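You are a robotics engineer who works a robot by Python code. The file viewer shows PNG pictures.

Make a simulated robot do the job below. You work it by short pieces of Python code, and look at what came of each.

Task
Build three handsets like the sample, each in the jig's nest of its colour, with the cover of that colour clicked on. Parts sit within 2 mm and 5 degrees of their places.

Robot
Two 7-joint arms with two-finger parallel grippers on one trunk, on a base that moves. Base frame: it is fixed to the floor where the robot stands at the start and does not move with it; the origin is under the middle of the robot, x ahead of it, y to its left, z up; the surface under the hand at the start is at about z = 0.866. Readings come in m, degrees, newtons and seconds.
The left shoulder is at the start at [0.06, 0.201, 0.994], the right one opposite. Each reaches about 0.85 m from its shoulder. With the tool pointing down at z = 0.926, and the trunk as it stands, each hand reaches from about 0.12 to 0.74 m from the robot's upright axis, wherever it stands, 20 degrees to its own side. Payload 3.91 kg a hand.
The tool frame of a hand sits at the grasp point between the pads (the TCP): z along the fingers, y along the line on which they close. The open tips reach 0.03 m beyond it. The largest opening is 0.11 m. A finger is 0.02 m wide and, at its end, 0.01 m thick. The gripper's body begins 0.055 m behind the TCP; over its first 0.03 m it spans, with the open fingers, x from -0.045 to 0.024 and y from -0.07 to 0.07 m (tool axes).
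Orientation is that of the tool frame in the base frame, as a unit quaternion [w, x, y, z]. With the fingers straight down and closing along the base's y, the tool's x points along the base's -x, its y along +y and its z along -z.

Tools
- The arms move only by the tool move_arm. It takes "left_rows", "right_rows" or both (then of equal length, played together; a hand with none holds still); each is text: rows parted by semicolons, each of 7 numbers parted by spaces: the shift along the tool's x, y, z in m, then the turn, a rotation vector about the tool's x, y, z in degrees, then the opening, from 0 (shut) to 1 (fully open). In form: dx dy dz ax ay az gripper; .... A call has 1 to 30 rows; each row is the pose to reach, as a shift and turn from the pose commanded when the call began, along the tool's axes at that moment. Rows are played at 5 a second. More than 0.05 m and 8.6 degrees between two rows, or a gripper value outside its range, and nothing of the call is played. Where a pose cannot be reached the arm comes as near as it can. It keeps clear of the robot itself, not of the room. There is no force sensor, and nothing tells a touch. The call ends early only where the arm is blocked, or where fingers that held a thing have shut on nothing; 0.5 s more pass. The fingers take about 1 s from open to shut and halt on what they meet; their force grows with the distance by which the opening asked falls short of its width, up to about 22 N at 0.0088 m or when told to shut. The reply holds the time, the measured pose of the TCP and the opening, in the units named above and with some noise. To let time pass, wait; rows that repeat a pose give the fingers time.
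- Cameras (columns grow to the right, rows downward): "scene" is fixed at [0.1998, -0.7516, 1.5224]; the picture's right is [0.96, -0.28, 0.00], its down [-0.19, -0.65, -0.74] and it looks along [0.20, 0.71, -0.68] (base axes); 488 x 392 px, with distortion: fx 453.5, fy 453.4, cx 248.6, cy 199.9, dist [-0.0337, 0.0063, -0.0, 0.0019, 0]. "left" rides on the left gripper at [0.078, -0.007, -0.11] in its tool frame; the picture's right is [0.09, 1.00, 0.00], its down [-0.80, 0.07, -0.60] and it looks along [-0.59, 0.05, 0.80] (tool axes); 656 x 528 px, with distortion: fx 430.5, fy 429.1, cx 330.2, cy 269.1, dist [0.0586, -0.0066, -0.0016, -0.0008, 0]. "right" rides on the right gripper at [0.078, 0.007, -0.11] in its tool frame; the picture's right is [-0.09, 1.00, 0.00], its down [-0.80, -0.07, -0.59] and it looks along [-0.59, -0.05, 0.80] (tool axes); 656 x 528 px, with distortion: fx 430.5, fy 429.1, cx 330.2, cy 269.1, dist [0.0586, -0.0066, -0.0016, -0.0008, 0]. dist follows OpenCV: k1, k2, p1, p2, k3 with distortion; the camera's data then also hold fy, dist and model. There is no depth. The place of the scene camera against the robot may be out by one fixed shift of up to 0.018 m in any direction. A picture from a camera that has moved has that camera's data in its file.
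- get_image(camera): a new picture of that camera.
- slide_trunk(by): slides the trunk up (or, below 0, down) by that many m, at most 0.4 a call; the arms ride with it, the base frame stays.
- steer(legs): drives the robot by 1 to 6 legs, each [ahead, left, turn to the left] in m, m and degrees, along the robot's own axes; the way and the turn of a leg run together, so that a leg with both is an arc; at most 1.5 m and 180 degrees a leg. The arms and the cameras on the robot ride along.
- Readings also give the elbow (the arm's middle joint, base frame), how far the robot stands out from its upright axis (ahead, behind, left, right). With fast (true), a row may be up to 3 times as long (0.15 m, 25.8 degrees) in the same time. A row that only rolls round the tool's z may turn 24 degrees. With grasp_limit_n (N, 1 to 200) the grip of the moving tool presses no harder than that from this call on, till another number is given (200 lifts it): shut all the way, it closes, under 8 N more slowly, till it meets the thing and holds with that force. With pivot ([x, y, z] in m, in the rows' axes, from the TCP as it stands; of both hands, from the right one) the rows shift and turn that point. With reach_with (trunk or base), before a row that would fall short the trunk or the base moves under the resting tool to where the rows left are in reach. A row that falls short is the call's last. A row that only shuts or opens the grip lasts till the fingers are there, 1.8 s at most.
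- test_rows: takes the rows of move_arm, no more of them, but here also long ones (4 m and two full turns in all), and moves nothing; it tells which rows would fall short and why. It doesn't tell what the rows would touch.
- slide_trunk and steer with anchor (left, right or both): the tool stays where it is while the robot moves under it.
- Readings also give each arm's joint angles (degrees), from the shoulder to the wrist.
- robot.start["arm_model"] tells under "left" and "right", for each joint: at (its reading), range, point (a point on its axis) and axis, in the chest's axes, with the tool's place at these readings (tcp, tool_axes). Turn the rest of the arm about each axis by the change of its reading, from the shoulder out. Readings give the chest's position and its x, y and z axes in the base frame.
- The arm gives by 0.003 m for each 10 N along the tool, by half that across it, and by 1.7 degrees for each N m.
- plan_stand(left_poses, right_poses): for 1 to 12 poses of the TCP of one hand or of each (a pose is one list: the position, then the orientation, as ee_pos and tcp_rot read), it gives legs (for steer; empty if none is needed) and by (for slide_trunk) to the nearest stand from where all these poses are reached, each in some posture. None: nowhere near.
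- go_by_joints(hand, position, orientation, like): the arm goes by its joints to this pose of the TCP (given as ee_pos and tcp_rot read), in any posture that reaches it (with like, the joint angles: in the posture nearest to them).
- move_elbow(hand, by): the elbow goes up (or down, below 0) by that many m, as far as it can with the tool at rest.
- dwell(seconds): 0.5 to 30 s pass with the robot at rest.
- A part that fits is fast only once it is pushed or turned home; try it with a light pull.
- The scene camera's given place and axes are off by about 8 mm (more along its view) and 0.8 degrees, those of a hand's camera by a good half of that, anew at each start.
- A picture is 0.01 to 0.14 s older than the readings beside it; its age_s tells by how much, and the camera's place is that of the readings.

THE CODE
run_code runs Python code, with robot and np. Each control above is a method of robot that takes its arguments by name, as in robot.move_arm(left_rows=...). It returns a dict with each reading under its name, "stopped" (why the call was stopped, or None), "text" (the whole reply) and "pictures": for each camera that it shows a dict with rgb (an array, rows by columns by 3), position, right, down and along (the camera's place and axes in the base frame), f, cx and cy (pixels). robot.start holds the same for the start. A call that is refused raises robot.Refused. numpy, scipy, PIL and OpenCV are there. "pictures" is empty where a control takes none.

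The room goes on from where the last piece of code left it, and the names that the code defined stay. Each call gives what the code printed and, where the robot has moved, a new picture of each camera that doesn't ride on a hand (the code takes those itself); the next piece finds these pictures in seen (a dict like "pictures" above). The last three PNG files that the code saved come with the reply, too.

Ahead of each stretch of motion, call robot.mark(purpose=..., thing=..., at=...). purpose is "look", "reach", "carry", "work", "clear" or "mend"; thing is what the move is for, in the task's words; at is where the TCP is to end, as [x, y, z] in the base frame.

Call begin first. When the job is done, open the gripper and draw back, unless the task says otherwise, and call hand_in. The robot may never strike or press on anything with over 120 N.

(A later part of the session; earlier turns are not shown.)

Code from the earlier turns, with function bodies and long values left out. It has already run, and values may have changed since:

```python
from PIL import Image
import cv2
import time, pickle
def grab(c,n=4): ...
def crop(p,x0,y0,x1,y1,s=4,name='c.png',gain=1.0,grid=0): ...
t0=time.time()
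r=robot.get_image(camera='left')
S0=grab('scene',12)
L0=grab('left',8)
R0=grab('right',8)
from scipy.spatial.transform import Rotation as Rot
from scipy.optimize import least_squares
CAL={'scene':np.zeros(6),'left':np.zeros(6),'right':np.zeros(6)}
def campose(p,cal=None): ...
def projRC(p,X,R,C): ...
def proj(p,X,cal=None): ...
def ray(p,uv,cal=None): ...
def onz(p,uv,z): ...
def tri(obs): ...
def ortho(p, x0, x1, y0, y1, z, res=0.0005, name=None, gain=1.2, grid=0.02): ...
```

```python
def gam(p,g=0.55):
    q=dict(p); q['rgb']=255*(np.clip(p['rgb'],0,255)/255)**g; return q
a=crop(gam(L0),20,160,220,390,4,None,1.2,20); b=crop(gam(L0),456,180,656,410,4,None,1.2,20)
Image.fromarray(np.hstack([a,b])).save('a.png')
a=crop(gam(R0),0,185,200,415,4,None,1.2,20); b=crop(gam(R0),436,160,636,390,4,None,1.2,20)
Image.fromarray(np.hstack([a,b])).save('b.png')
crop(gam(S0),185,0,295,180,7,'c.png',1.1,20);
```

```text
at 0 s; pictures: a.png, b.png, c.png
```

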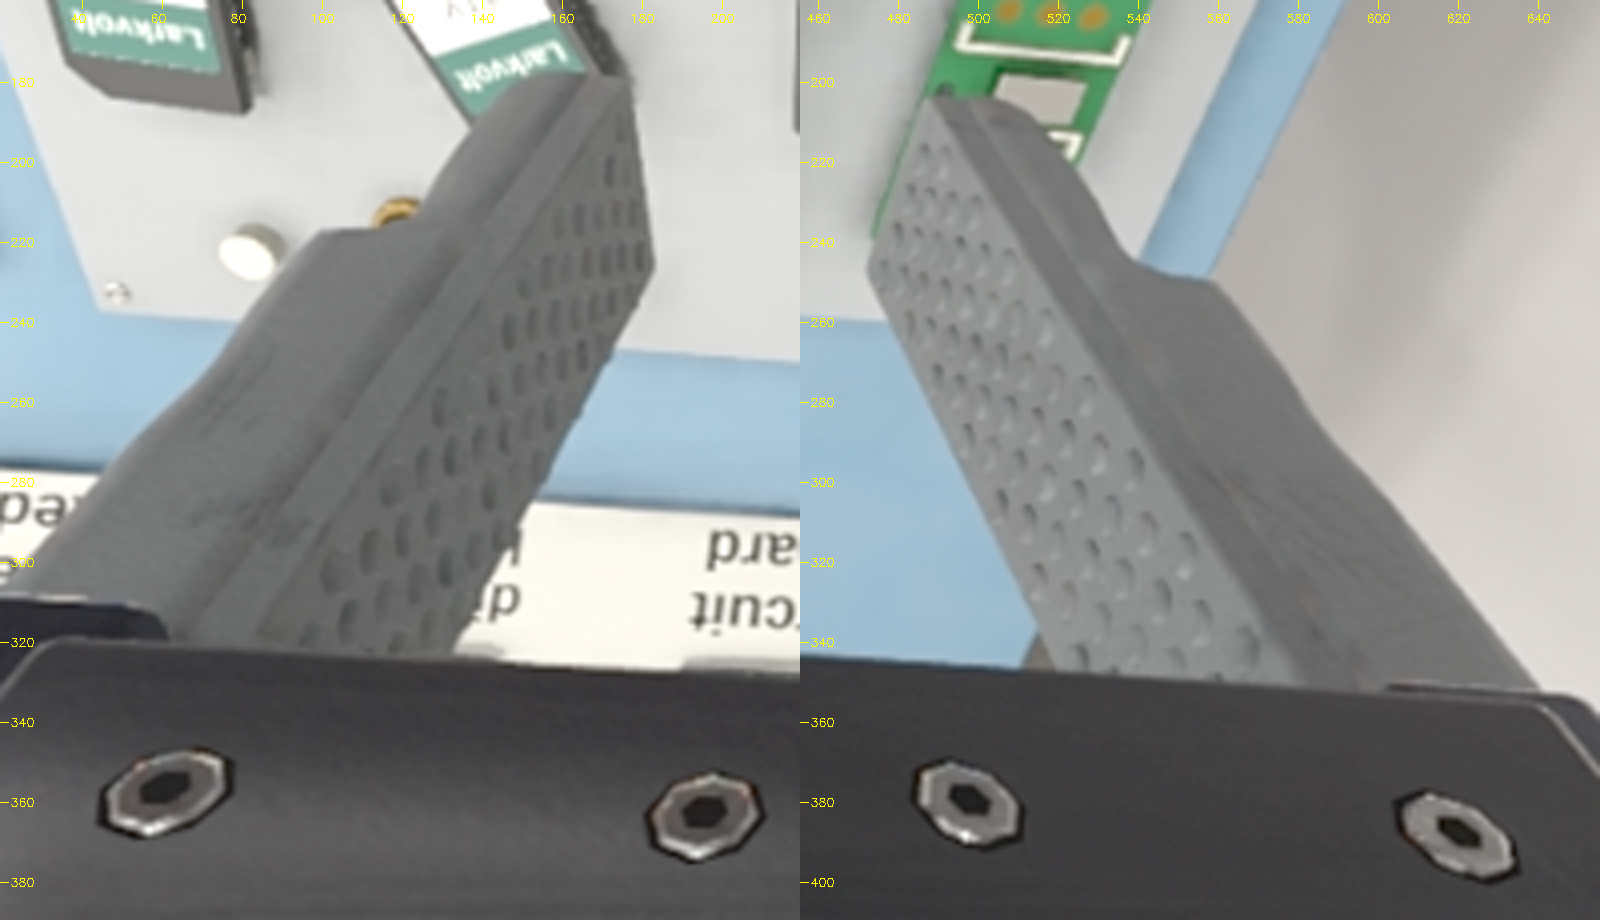

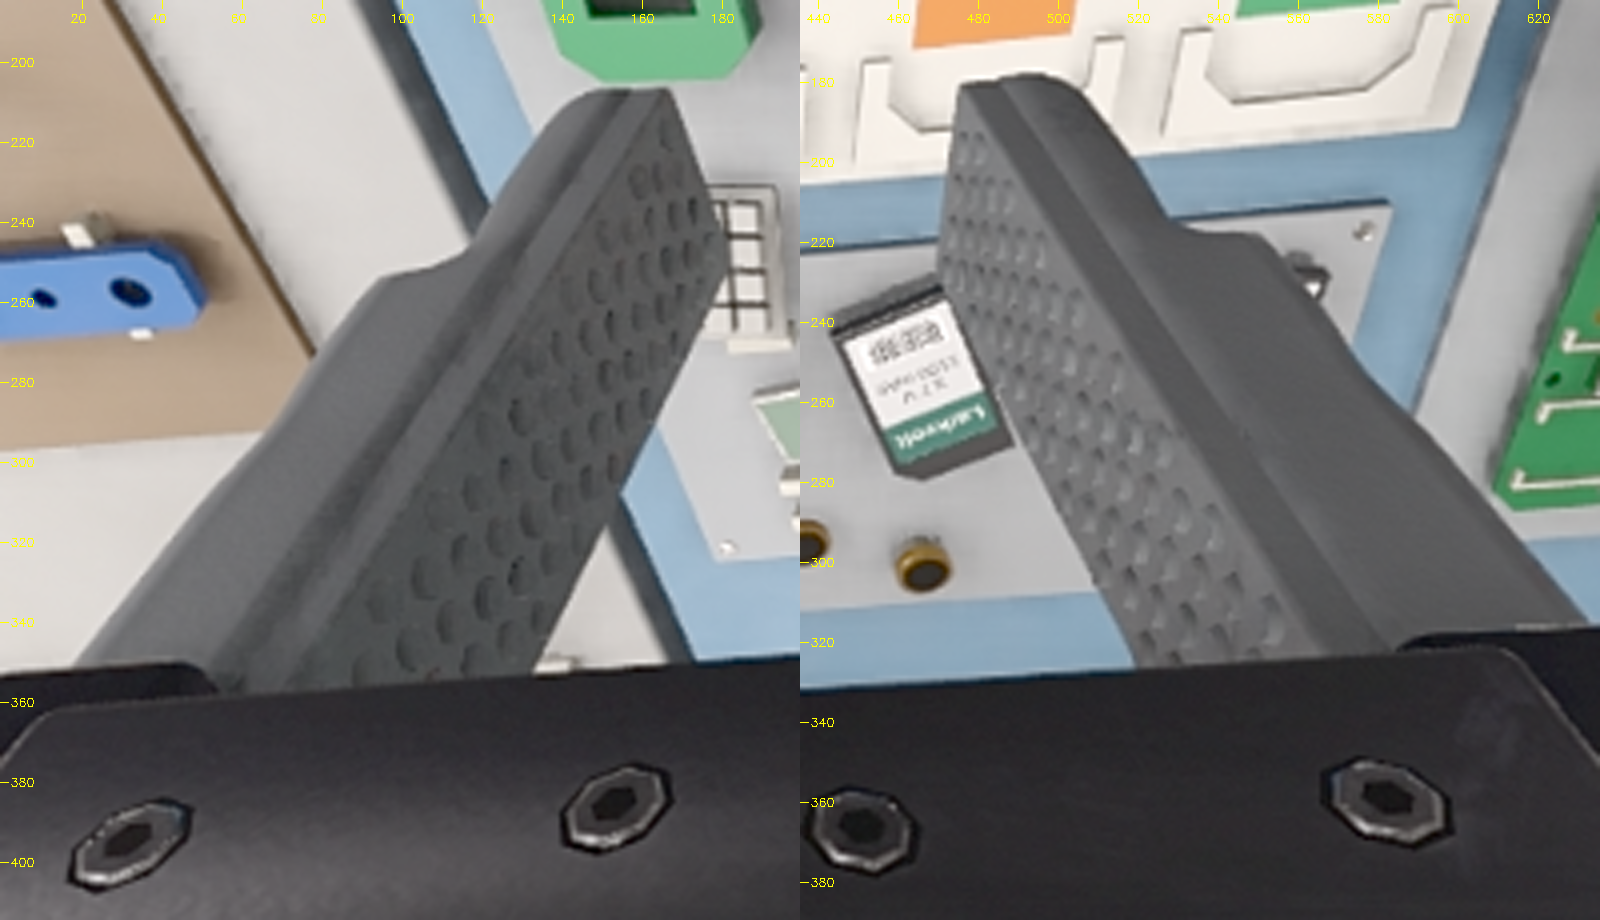

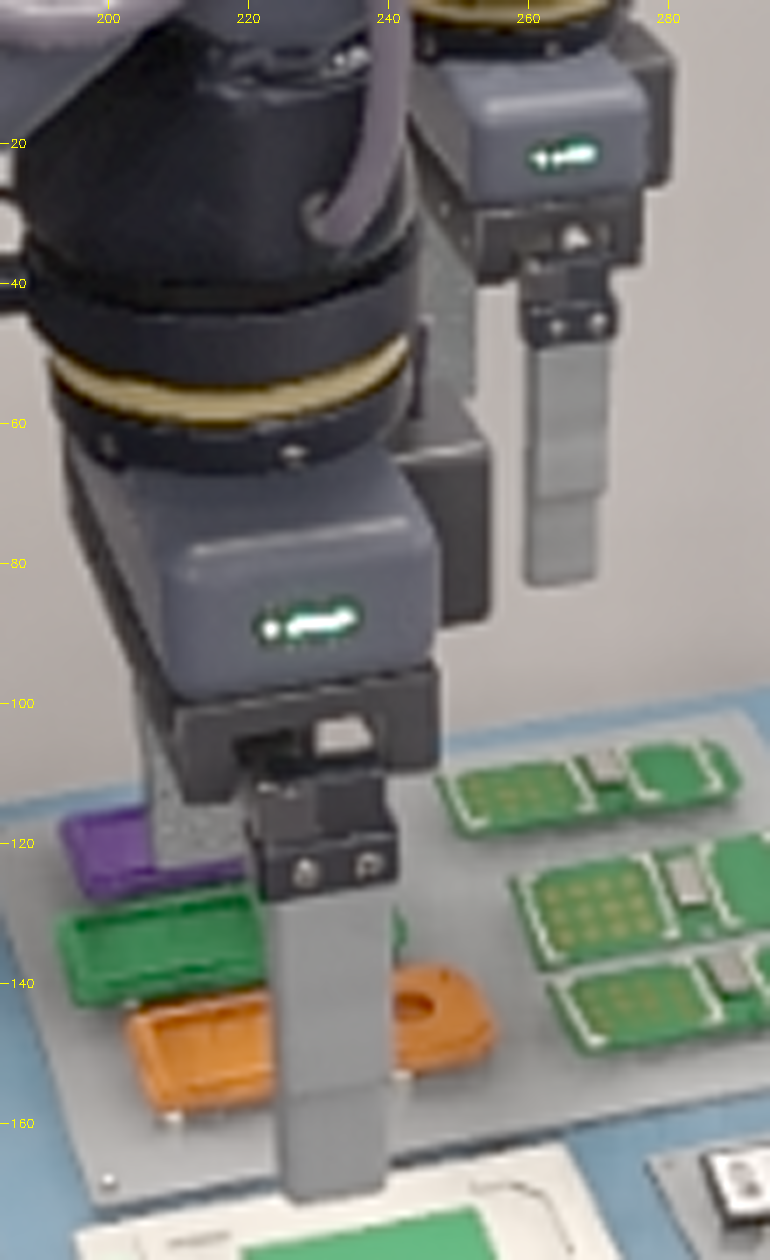

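```python
np.set_printoptions(precision=5)
for c in ['left','right']:
  for i in range(5):
    p=robot.get_image(camera=c)['pictures'][c]; print(c,p['position'],p['right'],p['along'],p['age_s'])
print(robot.start['pictures'].keys())
r=robot.test_rows(left_rows="0 0 0.1 0 0 0 1"); print(r)
print([x for x in dir(robot) if not x.startswith('_')])
```

```text
left [0.3619 0.069  1.2411] [-0.0886  0.996  -0.0002] [ 0.592   0.0524 -0.8043] 0.022
left [0.3619 0.069  1.2411] [-0.0886  0.996  -0.0002] [ 0.592   0.0524 -0.8043] 0.022
left [0.3619 0.069  1.2411] [-0.0886  0.996  -0.0002] [ 0.592   0.0524 -0.8043] 0.022
left [0.3619 0.069  1.2411] [-0.0886  0.996  -0.0002] [ 0.592   0.0524 -0.8043] 0.022
left [0.3619 0.069  1.2411] [-0.0886  0.996  -0.0002] [ 0.592   0.0524 -0.8043] 0.022
right [ 0.2199 -0.2259  1.2919] [ 0.0876  0.9961 -0.0009] [ 0.5916 -0.0528 -0.8045] 0.041
right [ 0.2199 -0.2259  1.2919] [ 0.0876  0.9961 -0.0009] [ 0.5916 -0.0528 -0.8045] 0.041
right [ 0.2199 -0.2259  1.2919] [ 0.0876  0.9961 -0.0009] [ 0.5916 -0.0528 -0.8045] 0.041
right [ 0.2199 -0.2259  1.2919] [ 0.0876  0.9961 -0.0009] [ 0.5916 -0.0528 -0.8045] 0.041
right [ 0.2199 -0.2259  1.2919] [ 0.0876  0.9961 -0.0009] [ 0.5916 -0.0528 -0.8045] 0.041
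dict_keys(['scene', 'right', 'left'])
{'stopped': None, 'text': 'every row is in reach', 'every row is in reach': '', 'pictures': {}}
['Refused', 'start']
at 0 s; pictures: scene
```

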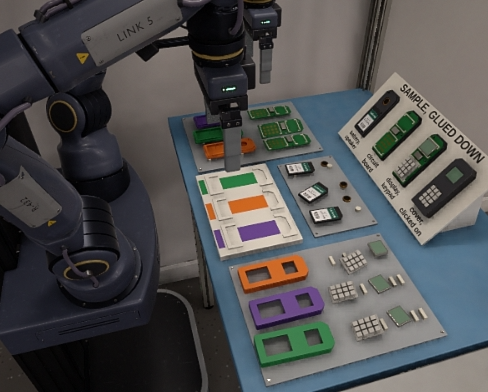

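```python
for c in ['left','right']:
    p=robot.start['pictures'][c]; print(p['position'],p['right'],p['along'])
a=robot.get_image(camera='left')['pictures']['left']['rgb'].astype(float); b=robot.get_image(camera='left')['pictures']['left']['rgb'].astype(float)
print('noise',(a-b).std())
def c2(x,y): return np.array([x/2-.25,y/2-.25])
def cs(x0,y0,s): return lambda x,y: np.array([x0+(x+.5)/s-.5,y0+(y+.5)/s-.5])
l4=cs(0,0,4); l4b=cs(300,0,4); s6=cs(160,90,6); s6b=cs(270,140,6)
W={'R0':dict(p_nr=c2(772,200),p_nl=c2(857,193),p_fl=c2(850,351),p_fr=c2(774,359),o_nr=c2(945,182),o_nl=c2(1035,173),o_fl=c2(1009,337),o_fr=c2(929,345),
 g_nr=c2(1127,161),g_nl=c2(1221,151),g_fl=c2(1172,321),g_fr=c2(1090,329),sR_nr=c2(164,174),sR_nl=c2(653,131),sR_fr=c2(363,644),sR_fl=c2(696,621),sM_nr=c2(750,468),sM_nl=c2(1154,436),sM_fr=c2(754,626)),
 'L0':dict(o_fr=l4(373,61),o_fl=l4(604,89),g_fr=l4(829,115),g_fl=l4(1046,139),p_fl=l4(135,31),sM_nl=l4(1115,521),sM_fr=l4(197,933),sM_fl=l4(1108,999),sL_fr=l4b(61,978)),
 'S0':dict(g_nl=s6(357,528),g_fl=s6(557,492),g_fr=s6(586,556),g_nr=s6(383,595),o_nl=s6(408,669),o_fl=s6(618,629),o_fr=s6(650,702),o_nr=s6(436,744),p_nl=s6(465,825),p_fl=s6(686,780),p_fr=s6(721,861),p_nr=s6(496,911),
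   sL_fr=s6(958,350),sM_nl=s6(723,457),sM_nr=s6(939,861),sR_nl=s6(433,1069),sM_fl=s6b(361,101),sM_fr=s6b(621,487),sR_fl=s6b(649,572),sR_fr=s6b(1033,1151),sR_nr=cs(0,0,3)(807,1139))}
PICS={'R0':R0,'L0':L0,'S0':S0}
G={'left':dict(nm=(176,179.5),fm=(183.3,226.5),np=(487.5,204),fp=(472.3,246.5),s1=(61,357),s2=(196,363),s3=(497.5,379.5),s4=(620,388)),
   'right':dict(nm=(166,206.7),fm=(182,249),np=(475.5,181),fp=(469.7,228),s1=(32,395),s2=(153,386),s3=(451,367),s4=(582,360))}
RD=np.diag([-1.,1,-1])
def nominal(c):
    s=1 if c=='left' else -1
    a=np.radians(36.45); yaw=np.radians(5.08)*s
    R=np.array([[0,-np.cos(a),-np.sin(a)],[1,0,0],[0,-np.sin(a),np.cos(a)]])
    Z=Rot.from_rotvec([0,0,-yaw]).as_matrix()
    return Z@R, np.array([0.078,-0.007*s,-0.11])
print(nominal('left')[0].T, (RD@nominal('left')[0]).T)
def projtool(c,X,cal=None):
    cal=CAL[c] if cal is None else cal
    R,C=nominal(c); return projRC(L0,X,R@Rot.from_rotvec(cal[:3]).as_matrix(),C+R@cal[3:])
for c in G:
    print(c,projtool(c,[[.01,-.055,.03],[-.01,-.055,.03],[.01,.055,.03],[-.01,.055,.03]]))
names=sorted({k for d in W.values() for k in d if sum(k in e for e in W.values())>1})
X0=np.array([tri([(PICS[n],W[n][k]) for n in W if k in W[n]])[0] for k in names])
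def unpack(v): return dict(left=v[:6],right=v[6:12],scene=v[12:18]),v[18:25],v[25:].reshape(-1,3)
def res(v):
    cal,g,X=unpack(v); r=[]
    for n in W:
        for k,uv in W[n].items():
            if k in names: r+=list((proj(PICS[n],X[names.index(k)],cal[PICS[n]['cam']])-uv)/0.4)
    hw,zt,sx,sz,y1,y2,hy=g
    T=dict(nm=[hw,-hy,zt],fm=[-hw,-hy,zt],np=[hw,hy,zt],fp=[-hw,hy,zt],s1=[sx,-y2,sz],s2=[sx,-y1,sz],s3=[sx,y1,sz],s4=[sx,y2,sz])
    for c in G:
        for k in T: r+=list((projtool(c,T[k],cal[c])-G[c][k])/0.6)
        r+=list(cal[c][:3]/0.007)+list(cal[c][3:]/0.004)
    r+=list(cal['scene'][:3]/0.012)+list(cal['scene'][3:]/0.012)
    r+=[(hw-.01)/.0005,(zt-.03)/.0005,(hy-.055)/.0002]
    zj=X[[i for i,k in enumerate(names) if k[0]!='s'],2]; zs=X[[i for i,k in enumerate(names) if k[0]=='s'],2]
    r+=list((zj-zj.mean())/0.0002)+list((zs-zs.mean())/0.0003)
    return np.array(r)
v0=np.r_[np.zeros(18),[.01,.03,.024,-.06,.025,.048,.055],X0.ravel()]
s=least_squares(res,v0,x_scale=0.001); cal,g,X=unpack(s.x)
print(s.cost,len(s.fun)); print(cal,g)
print(np.sqrt(np.diag(np.linalg.inv(s.jac.T@s.jac)))[:28])
for k,x in zip(names,X): print(k,x)
print(np.round(s.fun,1))
```

```text
[0.3619 0.069  1.2411] [-0.0886  0.996  -0.0002] [ 0.592   0.0524 -0.8043]
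[ 0.2199 -0.2259  1.2919] [ 0.0876  0.9961 -0.0009] [ 0.5916 -0.0528 -0.8045]
noise 1.0826635908881306
[[ 0.08855  0.99607  0.     ]
 [-0.80122  0.07122 -0.59412]
 [-0.59179  0.05261  0.80438]] [[-0.08855  0.99607  0.     ]
 [ 0.80122  0.07122  0.59412]
 [ 0.59179  0.05261 -0.80438]]
left [[174.24493 176.28613]
 [181.33076 226.0904 ]
 [485.17281 201.68651]
 [469.28406 247.8178 ]]
right [[174.94715 201.61028]
 [190.90094 247.79612]
 [485.85865 176.39117]
 [478.81952 226.13711]]
20.305340136793696 172
{'left': array([-0.00252,  0.00107,  0.00408, -0.00111, -0.00093,  0.00047]), 'right': array([-0.00957,  0.00323,  0.00315,  0.00275, -0.00253, -0.00047]), 'scene': array([-0.00892, -0.00567, -0.00251, -0.00334, -0.00581, -0.019  ])} [ 0.00941  0.03     0.02271 -0.06181  0.02496  0.04548  0.055  ]
[0.00329 0.00168 0.00102 0.00027 0.00058 0.00071 0.00264 0.00156 0.00098 0.00028 0.00054 0.00072 0.00298 0.00308 0.00241 0.00292 0.00306 0.00304 0.00009
 0.00049 0.00096 0.00098 0.00042 0.00076 0.0002  0.00092 0.00036 0.0014 ]
g_fl [0.42079 0.02166 0.86801]
g_fr [ 0.42078 -0.01832  0.86806]
g_nl [0.3408  0.02039 0.86807]
g_nr [ 0.34055 -0.01969  0.86806]
o_fl [ 0.42086 -0.0588   0.86807]
o_fr [ 0.42099 -0.09925  0.8681 ]
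o_nl [ 0.3411  -0.05985  0.86805]
o_nr [ 0.34085 -0.10012  0.86805]
p_fl [ 0.421   -0.13966  0.86802]
p_fr [ 0.42127 -0.17938  0.86806]
p_nl [ 0.34151 -0.1403   0.86805]
p_nr [ 0.34095 -0.17994  0.86802]
sL_fr [0.61081 0.07441 0.86045]
sM_fl [0.62113 0.03445 0.86046]
sM_fr [ 0.62108 -0.19347  0.86038]
sM_nl [0.49385 0.03464 0.86036]
sM_nr [ 0.49363 -0.19317  0.86041]
sR_fl [ 0.61225 -0.23245  0.86046]
sR_fr [ 0.61283 -0.46059  0.86038]
sR_nl [ 0.30784 -0.23295  0.86042]
sR_nr [ 0.30888 -0.46029  0.86044]
[-0.3  0.5 -0.   0.2 -0.2  0.4 -0.1 -0.7  0.1  0.5 -0.   0.2 -0.8 -0.3 -0.8 -0.9  0.3  0.7  0.3  0.3  0.7 -0.   0.1 -0.1  0.  -0.4 -0.  -0.5 -0.1  0.5  0.3
 -0.2 -0.   0.1  0.2 -0.   0.5  0.6  0.4  0.2  0.3  0.   0.   0.1 -0.6  0.1  0.  -0.3 -0.2 -0.2 -0.2 -0.1  0.1 -0.1  0.2 -0.5 -0.3  1.1  0.   0.1  0.1  0.5
 -1.4  1.3 -0.5  0.1 -0.1 -1.   0.5 -0.7 -1.1  0.5 -0.4  0.   0.2 -0.6  1.2 -0.6 -1.3 -0.6  1.1 -0.2  0.7 -0.8 -0.2  0.   1.  -0.3  0.2  0.4 -0.3  0.6  0.3
  0.3 -0.4  0.1  0.6 -0.1  0.4  0.4 -0.5  0.2  0.  -0.4  0.2  1.2 -0.1 -0.  -0.3 -0.   0.5  0.2 -0.2 -0.6 -0.4  0.2  0.6 -0.3 -0.2  0.1  0.3 -0.5 -0.1  0.6
  0.  -0.1 -0.2 -1.5 -0.4  0.1  0.7  0.1 -0.2  0.1 -0.2  0.2 -1.4  0.5  0.5  0.7 -0.6 -0.1 -0.7 -0.5 -0.2 -0.3 -0.5 -1.6 -1.2 -0.   0.  -0.2  0.1  0.1  0.
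  0.1  0.2 -0.  -0.  -0.1  0.  -0.  -0.2  0.1  0.1 -0.1 -0.2 -0.   0.1 -0.1  0.   0.1]
at 0 s; pictures: none, as the robot has not moved
```

```python
CAL.update(cal); WP=dict(zip(names,X))
a=ortho(L0,0.3,0.63,0.05,0.31,0.875,0.0004,None,1.3); b=ortho(S0,0.3,0.63,0.05,0.31,0.875,0.0004,None,1.4)
Image.fromarray(np.hstack([a,b])).save('a.png')
crop(R0,350,0,656,220,5,'b.png',1.2,20)
crop(R0,80,60,340,220,6,'c.png',1.3,20);
```

```text
at 0 s; pictures: a.png, b.png, c.png
```

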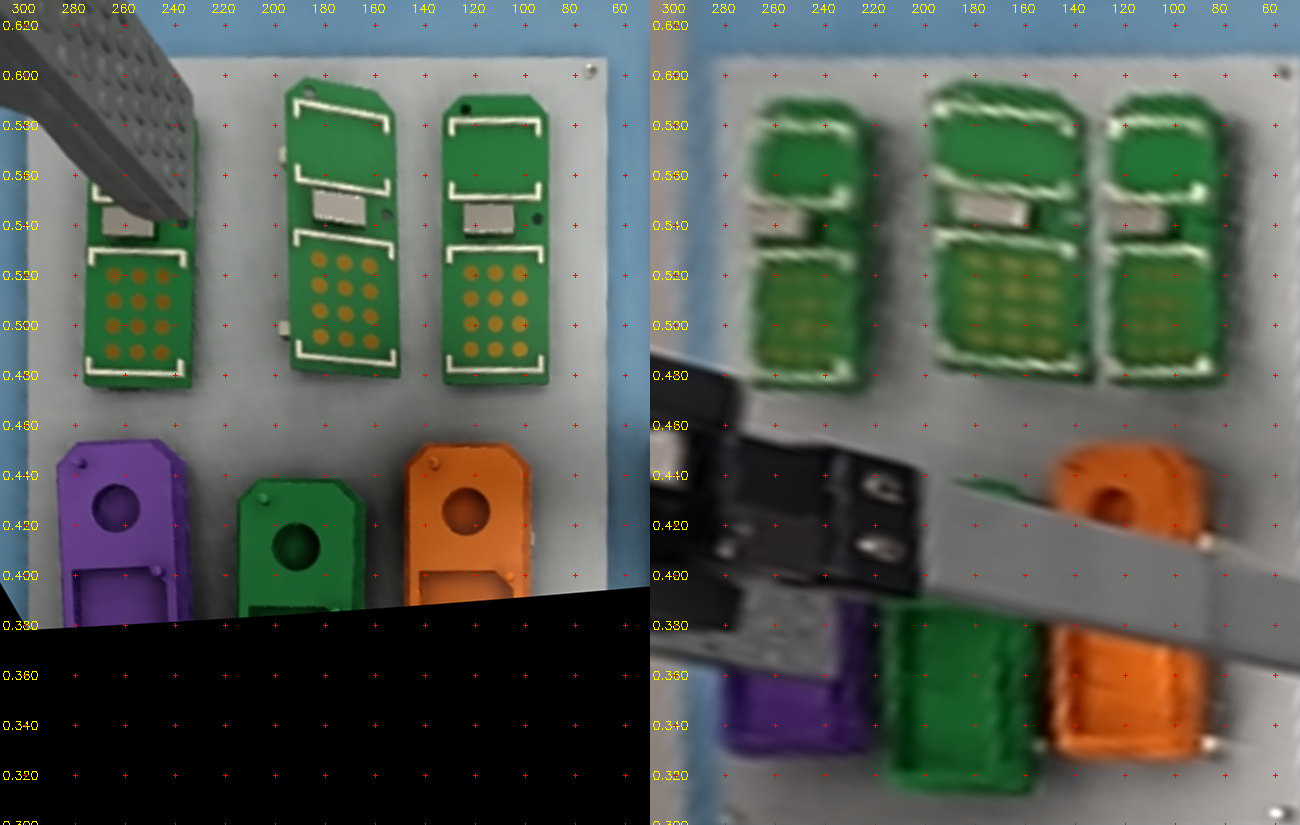

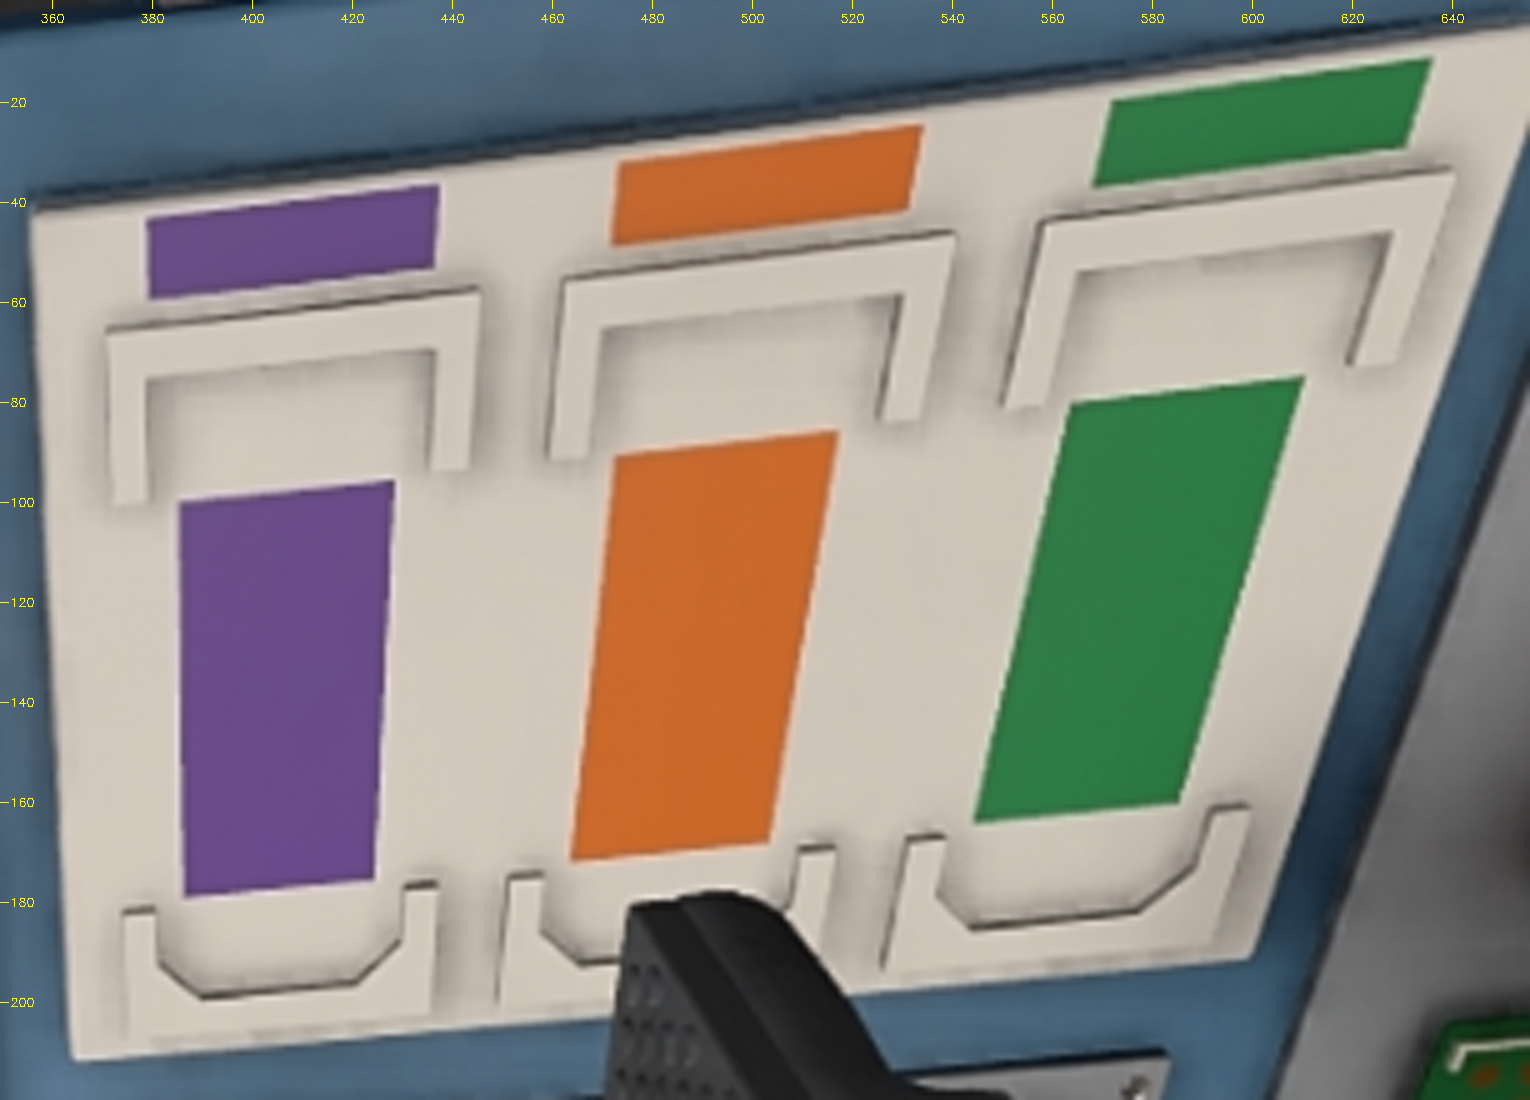

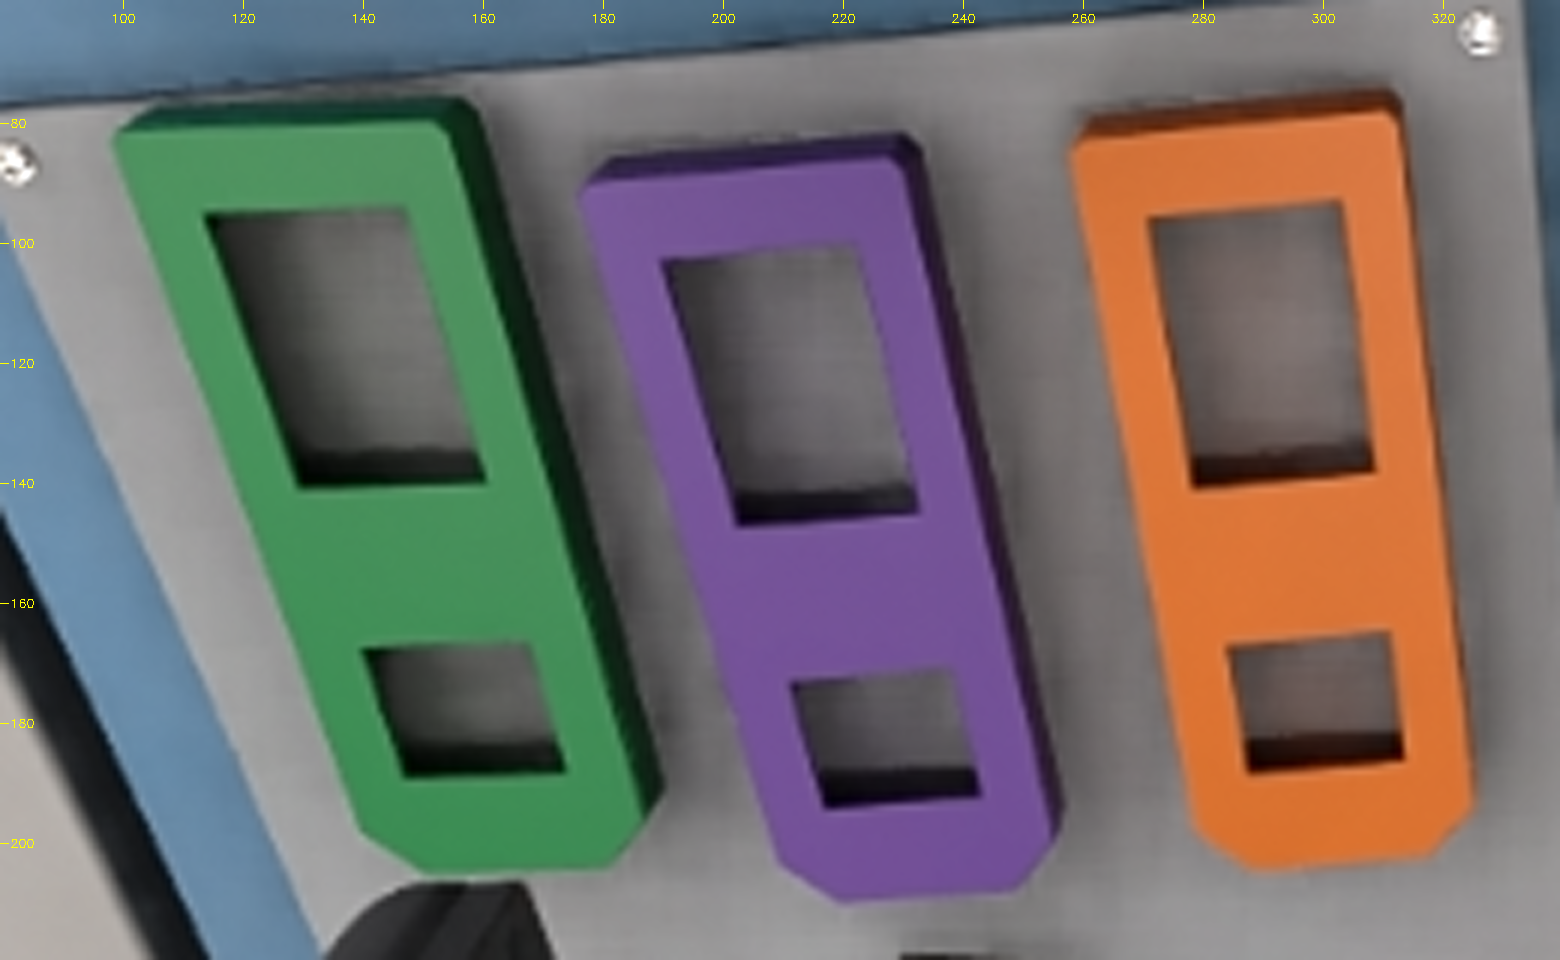

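```python
from scipy.spatial.transform import Slerp
from scipy.interpolate import PchipInterpolator
def q2R(q): return Rot.from_quat([q[1],q[2],q[3],q[0]]).as_matrix()
CMD={h:dict(p=np.array(robot.start[h+'_ee_pos'],float),R=RD.copy(),g=1.0) for h in ['left','right']}
LOG=[]; LAST={'r':robot.start}
def Rz(d): return Rot.from_euler('z',d,degrees=True).as_matrix()
def Rx(d): return Rot.from_euler('x',d,degrees=True).as_matrix()
def Ry(d): return Rot.from_euler('y',d,degrees=True).as_matrix()
def rv(R): return Rot.from_matrix(R).as_rotvec(degrees=True)
def path(h,wps,v=0.16,w=30,n=None,nmin=2):
    """wps: list of (pos,R or None,width m or None); smooth path, eased at both ends"""
    c=CMD[h]; Ps=[c['p']];Rs=[c['R']];Gs=[c['g']]
    for p,R,g in wps:
        Ps.append(Ps[-1] if p is None else np.array(p,float)); Rs.append(Rs[-1] if R is None else R); Gs.append(Gs[-1] if g is None else min(1,g/0.11))
    d=[max(np.linalg.norm(Ps[i+1]-Ps[i])/v,np.linalg.norm(rv(Rs[i].T@Rs[i+1]))/w,0.01) for i in range(len(wps))]
    if len(d)>1: d=[x+0.12 for x in d]
    t=np.r_[0,np.cumsum(d)]; T=t[-1]
    if n is None: n=int(min(30,max(nmin,np.ceil((T*1.15+0.25)/0.2))))
    u=np.arange(1,n+1)/n; a=0.3
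    s=np.where(u<a,u*u/(2*a),np.where(u>1-a,1-a-(1-u)**2/(2*a),u-a/2))/(1-a)*T; s=np.clip(s,0,T)
    P=PchipInterpolator(t,np.array(Ps))(s); R=Slerp(t,Rot.from_matrix(np.array(Rs)))(s).as_matrix(); g=np.interp(s,t,Gs)
    return list(zip(P,R,g))
def rowtext(h,poses):
    c=CMD[h]; out=[]
    for p,R,g in poses:
        d=c['R'].T@(p-c['p']); a=rv(c['R'].T@R)
        out.append('%.5f %.5f %.5f %.3f %.3f %.3f %.4f'%(*d,*a,g))
    return '; '.join(out)
def show(r,hs):
    for h in hs:
        print(h,'t',r['t'],'cmd',CMD[h]['p'].round(4),'err mm',((np.array(r[h+'_ee_pos'])-CMD[h]['p'])*1000).round(1),'rot',rv(q2R(r[h+'_tcp_rot'])@CMD[h]['R'].T).round(2),'w',r[h+'_grip_width'],'stopped',r['stopped'])
def play(left=None,right=None,test=True,**kw):
    d={h:x for h,x in (('left',left),('right',right)) if x}
    n=max(len(x) for x in d.values()); d={h:x+[x[-1]]*(n-len(x)) for h,x in d.items()}
    args={h+'_rows':rowtext(h,x) for h,x in d.items()}
    if test:
        t=robot.test_rows(**args)
        if 'every row is in reach' not in t['text']: raise RuntimeError(t['text'])
    r=robot.move_arm(**args,**kw)
    for h,x in d.items(): CMD[h]=dict(p=np.array(x[-1][0]),R=x[-1][1],g=x[-1][2])
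    LAST['r']=r; LOG.append(({h:dict(CMD[h]) for h in CMD},{k:v for k,v in r.items() if k!='pictures'}))
    show(r,d)
    if r['stopped']: print(r['text'])
    return r
def mark(purpose,thing,at): robot.mark(purpose=purpose,thing=thing,at=[round(float(x),4) for x in at])
def snap(c,name,n=3):
    p=grab(c,n); PICS[name]=p; p['name']=name
    if c!='scene':
        p['cmd']=dict(CMD[c]); p['w']=LAST['r'][c+'_grip_width']; p['ee']=np.array(LAST['r'][c+'_ee_pos'])
    return p
def pic_tool(p):
    R=np.stack([p['right'],p['down'],p['along']],1); U,_,Vt=np.linalg.svd(R); R=U@Vt
    Rn,Cn=nominal(p['cam']); Rt=R@Rn.T
    return Rt,p['position']-Rt@Cn
for nme,c in (('L0','left'),('R0','right')): PICS[nme]['cmd']=dict(CMD[c]); PICS[nme]['w']=0.11; PICS[nme]['name']=nme
mark('reach','purple shell',[0.39,0.26,0.90])
r=play(left=path('left',[((0.345,0.215,0.99),None,None)]))
print(r['text']); print(r['pictures'].keys())
L1=snap('left','L1'); Rt,pt=pic_tool(L1); print(pt,rv(Rt@RD.T))
crop(L1,0,0,656,360,2.5 if 0 else 3,'a.png',1.3,20);
```

```text
left t 3.0 cmd [0.345 0.215 0.99 ] err mm [-0.5  0.4  1.2] rot [0. 0. 0.] w 0.1102 stopped None
t: 3.0
left_ee_pos: [0.3445, 0.2154, 0.9912]
left_tcp_rot: [0.0, 0.0, 1.0, 0.0]
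left_grip_width: 0.1102
left_joint angles: [-19.4, 2.1, -8.5, 115.2, -20.9, 68.1, 19.8]
left_elbow: [0.0728, 0.3149, 1.3127]
right_ee_pos: [0.298, -0.232, 1.1836]
right_tcp_rot: [-0.002, 0.0, 1.0, -0.001]
right_grip_width: 0.1101
right_joint angles: [-3.4, -8.7, 17.2, 89.7, -16.7, 105.2, 16.8]
right_elbow: [0.0082, -0.3173, 1.3071]
left joints allow a turn about the tool's z of: [190.0, -150.0]
trunk travel left (down, up): [-0.438, 0.152]
robot x, y, heading: [-0.0003, -0.0009, 0.3]
stands out: [0.393, 0.287, 0.381, 0.39]
chest position: [0.0004, -0.0008, 0.9948]
chest axes: [[1.0, 0.0, -0.0008], [0.0, 1.0, 0.0], [0.0008, 0.0, 1.0]]
dict_keys([])
[0.34407 0.21593 0.9927 ] [-0.01845  0.06961 -0.02444]
at 3 s; pictures: scene, a.png
```

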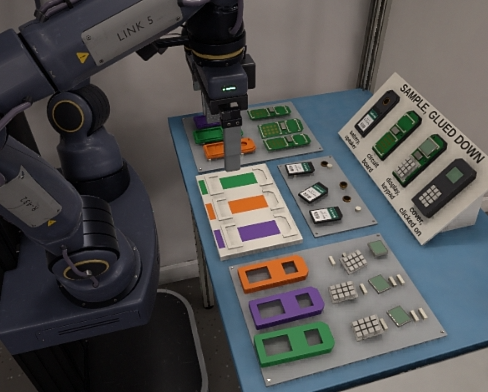

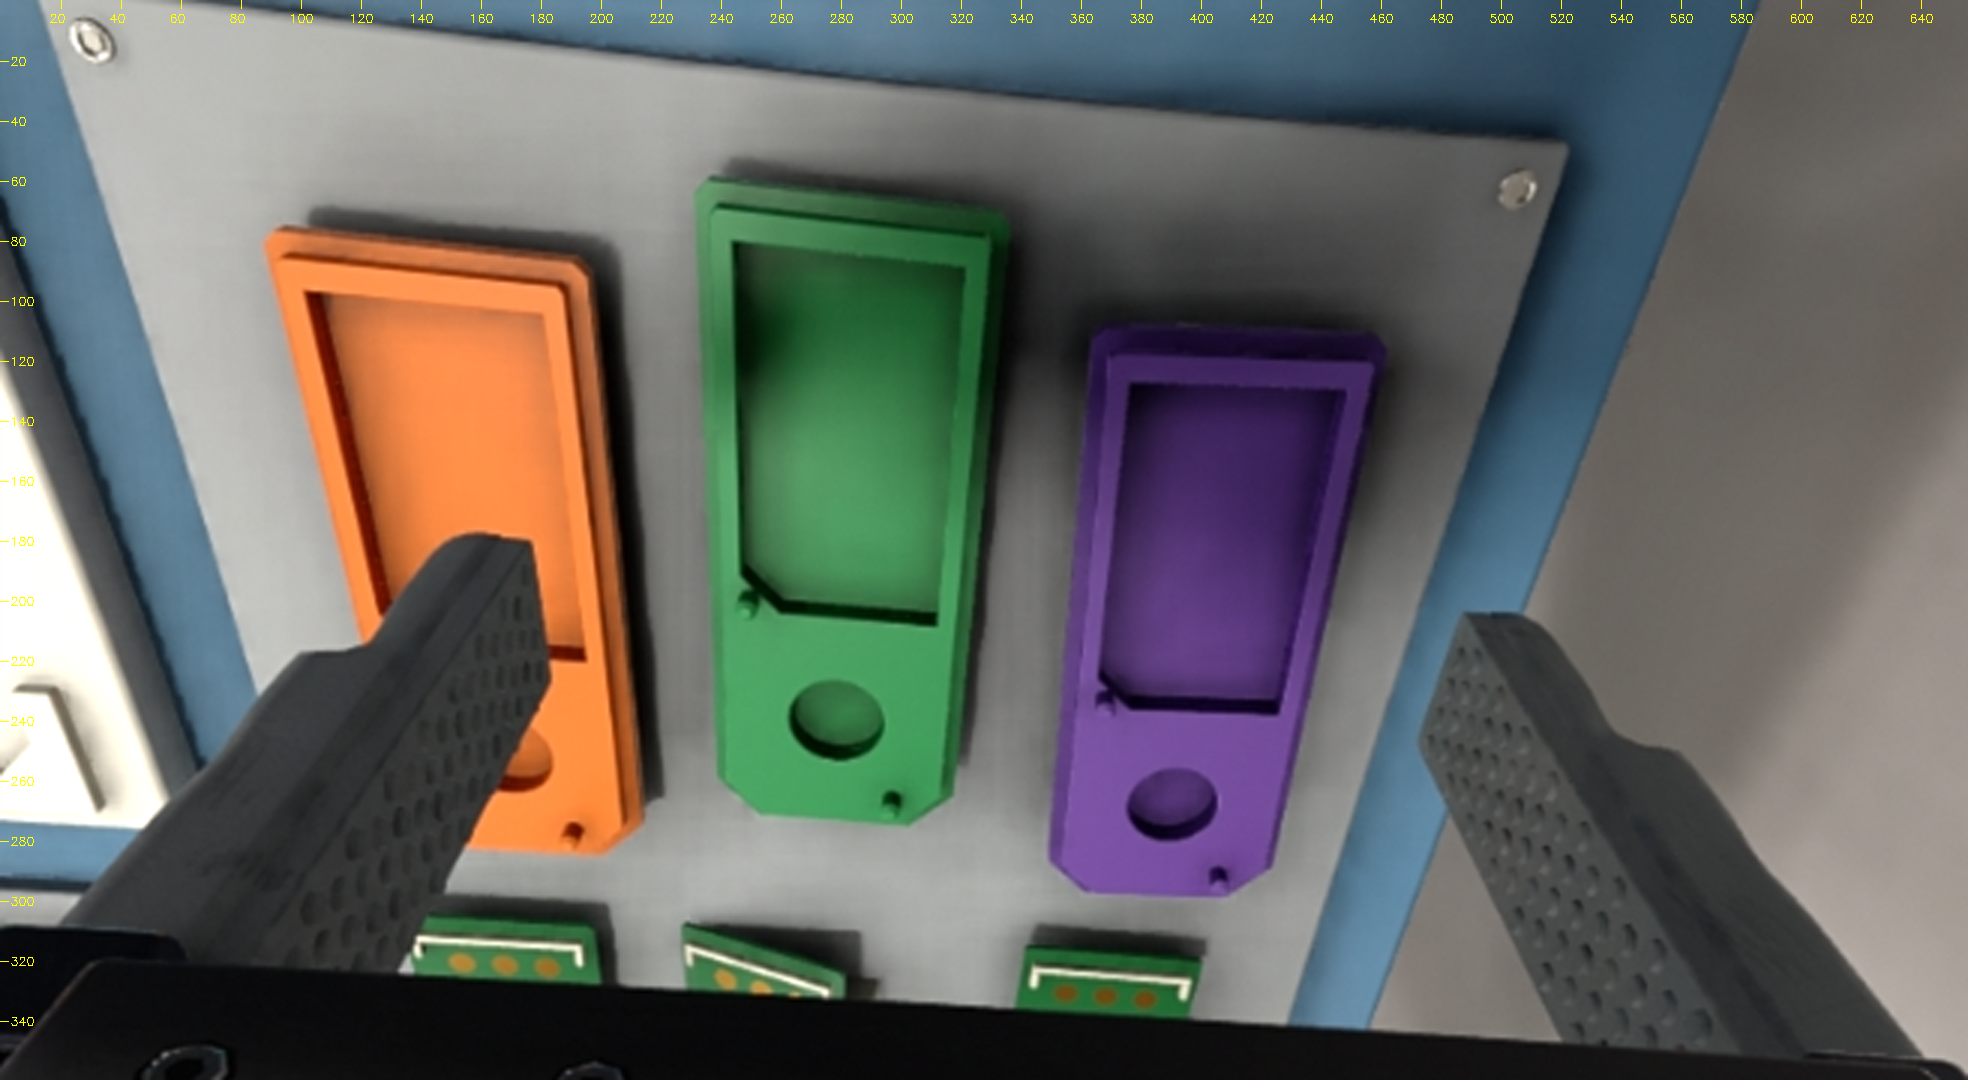

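```python
S1=snap('scene','S1',4)
l3=cs(0,0,3)
pts={'o_pocket_fl':(l4b(505,91),l3(586,661)),'o_pin2':(l4b(424,342),l3(569,841)),
'g_pocket_fl':(l4b(900,29),l3(937,626)),'g_hole':(l4b(753,172),l3(837,720)),'g_far_l':(l4b(780,336),l3(908,825)),'g_ch_l':(l4b(842,294),l3(954,795)),
'p_pocket_fl':(l4b(1253,151),l3(1278,714)),'p_hole':(l4b(1097,291),l3(1172,804)),'p_far_l':(l4b(1113,439),l3(1227,897)),'p_ch_l':(l4b(1178,392),l3(1273,866)),
'b1_d':(l4b(270,559),l3(505,965)),'b2_d':(l4b(496,591),l3(725,979)),'b3_d':(l4b(929,604),l3(1105,996)),'b2_nr':(l4b(458,520),l3(682,925)),'b2_nl':(l4b(655,553),l3(846,976))}
for k,(a,b) in pts.items(): print(k,*tri([(L0,a),(L1,b)]))
print(tri([(S0,s6(243,473)),(L1,l3(92,41))]), onz(L1,l3(92,41),0.8604),onz(L1,l3(1517,189),0.8604))
a=ortho(gam(L1,.7),0.30,0.50,0.05,0.31,0.875,0.0002,'a.png',1.2)
crop(gam(L1,.7),220,40,480,310,5,'b.png',1.2,20);
```

```text
o_pocket_fl [0.40074 0.14085 0.88011] [-0.83756 -0.94643  0.6659   0.7882 ]
o_pin2 [0.44237 0.13412 0.88476] [-0.41621 -0.45269  0.33601  0.37785]
g_pocket_fl [0.38721 0.2085  0.87916] [-0.34155 -0.35634  0.27924  0.29709]
g_hole [0.41028 0.18961 0.87971] [-0.49298 -0.51548  0.40348  0.43085]
g_far_l [0.43811 0.2051  0.87677] [-0.25683 -0.25718  0.2139   0.2159 ]
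g_ch_l [0.43    0.21472 0.87575] [-0.43973 -0.43828  0.36665  0.36786]
p_pocket_fl [0.40153 0.27874 0.87931] [-0.31841 -0.29778  0.26763  0.24812]
p_hole [0.42576 0.26117 0.87944] [-0.34418 -0.32357  0.29011  0.27042]
p_far_l [0.45309 0.27868 0.87613] [ 0.07798  0.0706  -0.0665  -0.05916]
p_ch_l [0.44352 0.28738 0.8758 ] [-0.04347 -0.03918  0.03706  0.0328 ]
b1_d [0.49031 0.11161 0.87423] [-0.42846 -0.4606   0.35164  0.38813]
b2_d [0.49481 0.16253 0.87027] [-0.41823 -0.42281  0.35032  0.35763]
b3_d [0.48978 0.25602 0.87342] [-0.25543 -0.23268  0.21878  0.19595]
b2_nr [0.48152 0.152   0.86608] [-0.38416 -0.39817  0.31996  0.3372 ]
b2_nl [0.48131 0.19234 0.88002] [ 0.36969  0.36263 -0.31013 -0.30479]
(array([0.30621, 0.07246, 0.86304]), array([-0.22831,  0.07325, -0.00521,  0.04093])) [0.30664 0.07098 0.8604 ] [0.3065 0.3013 0.8604]
at 3 s; pictures: a.png, b.png
```

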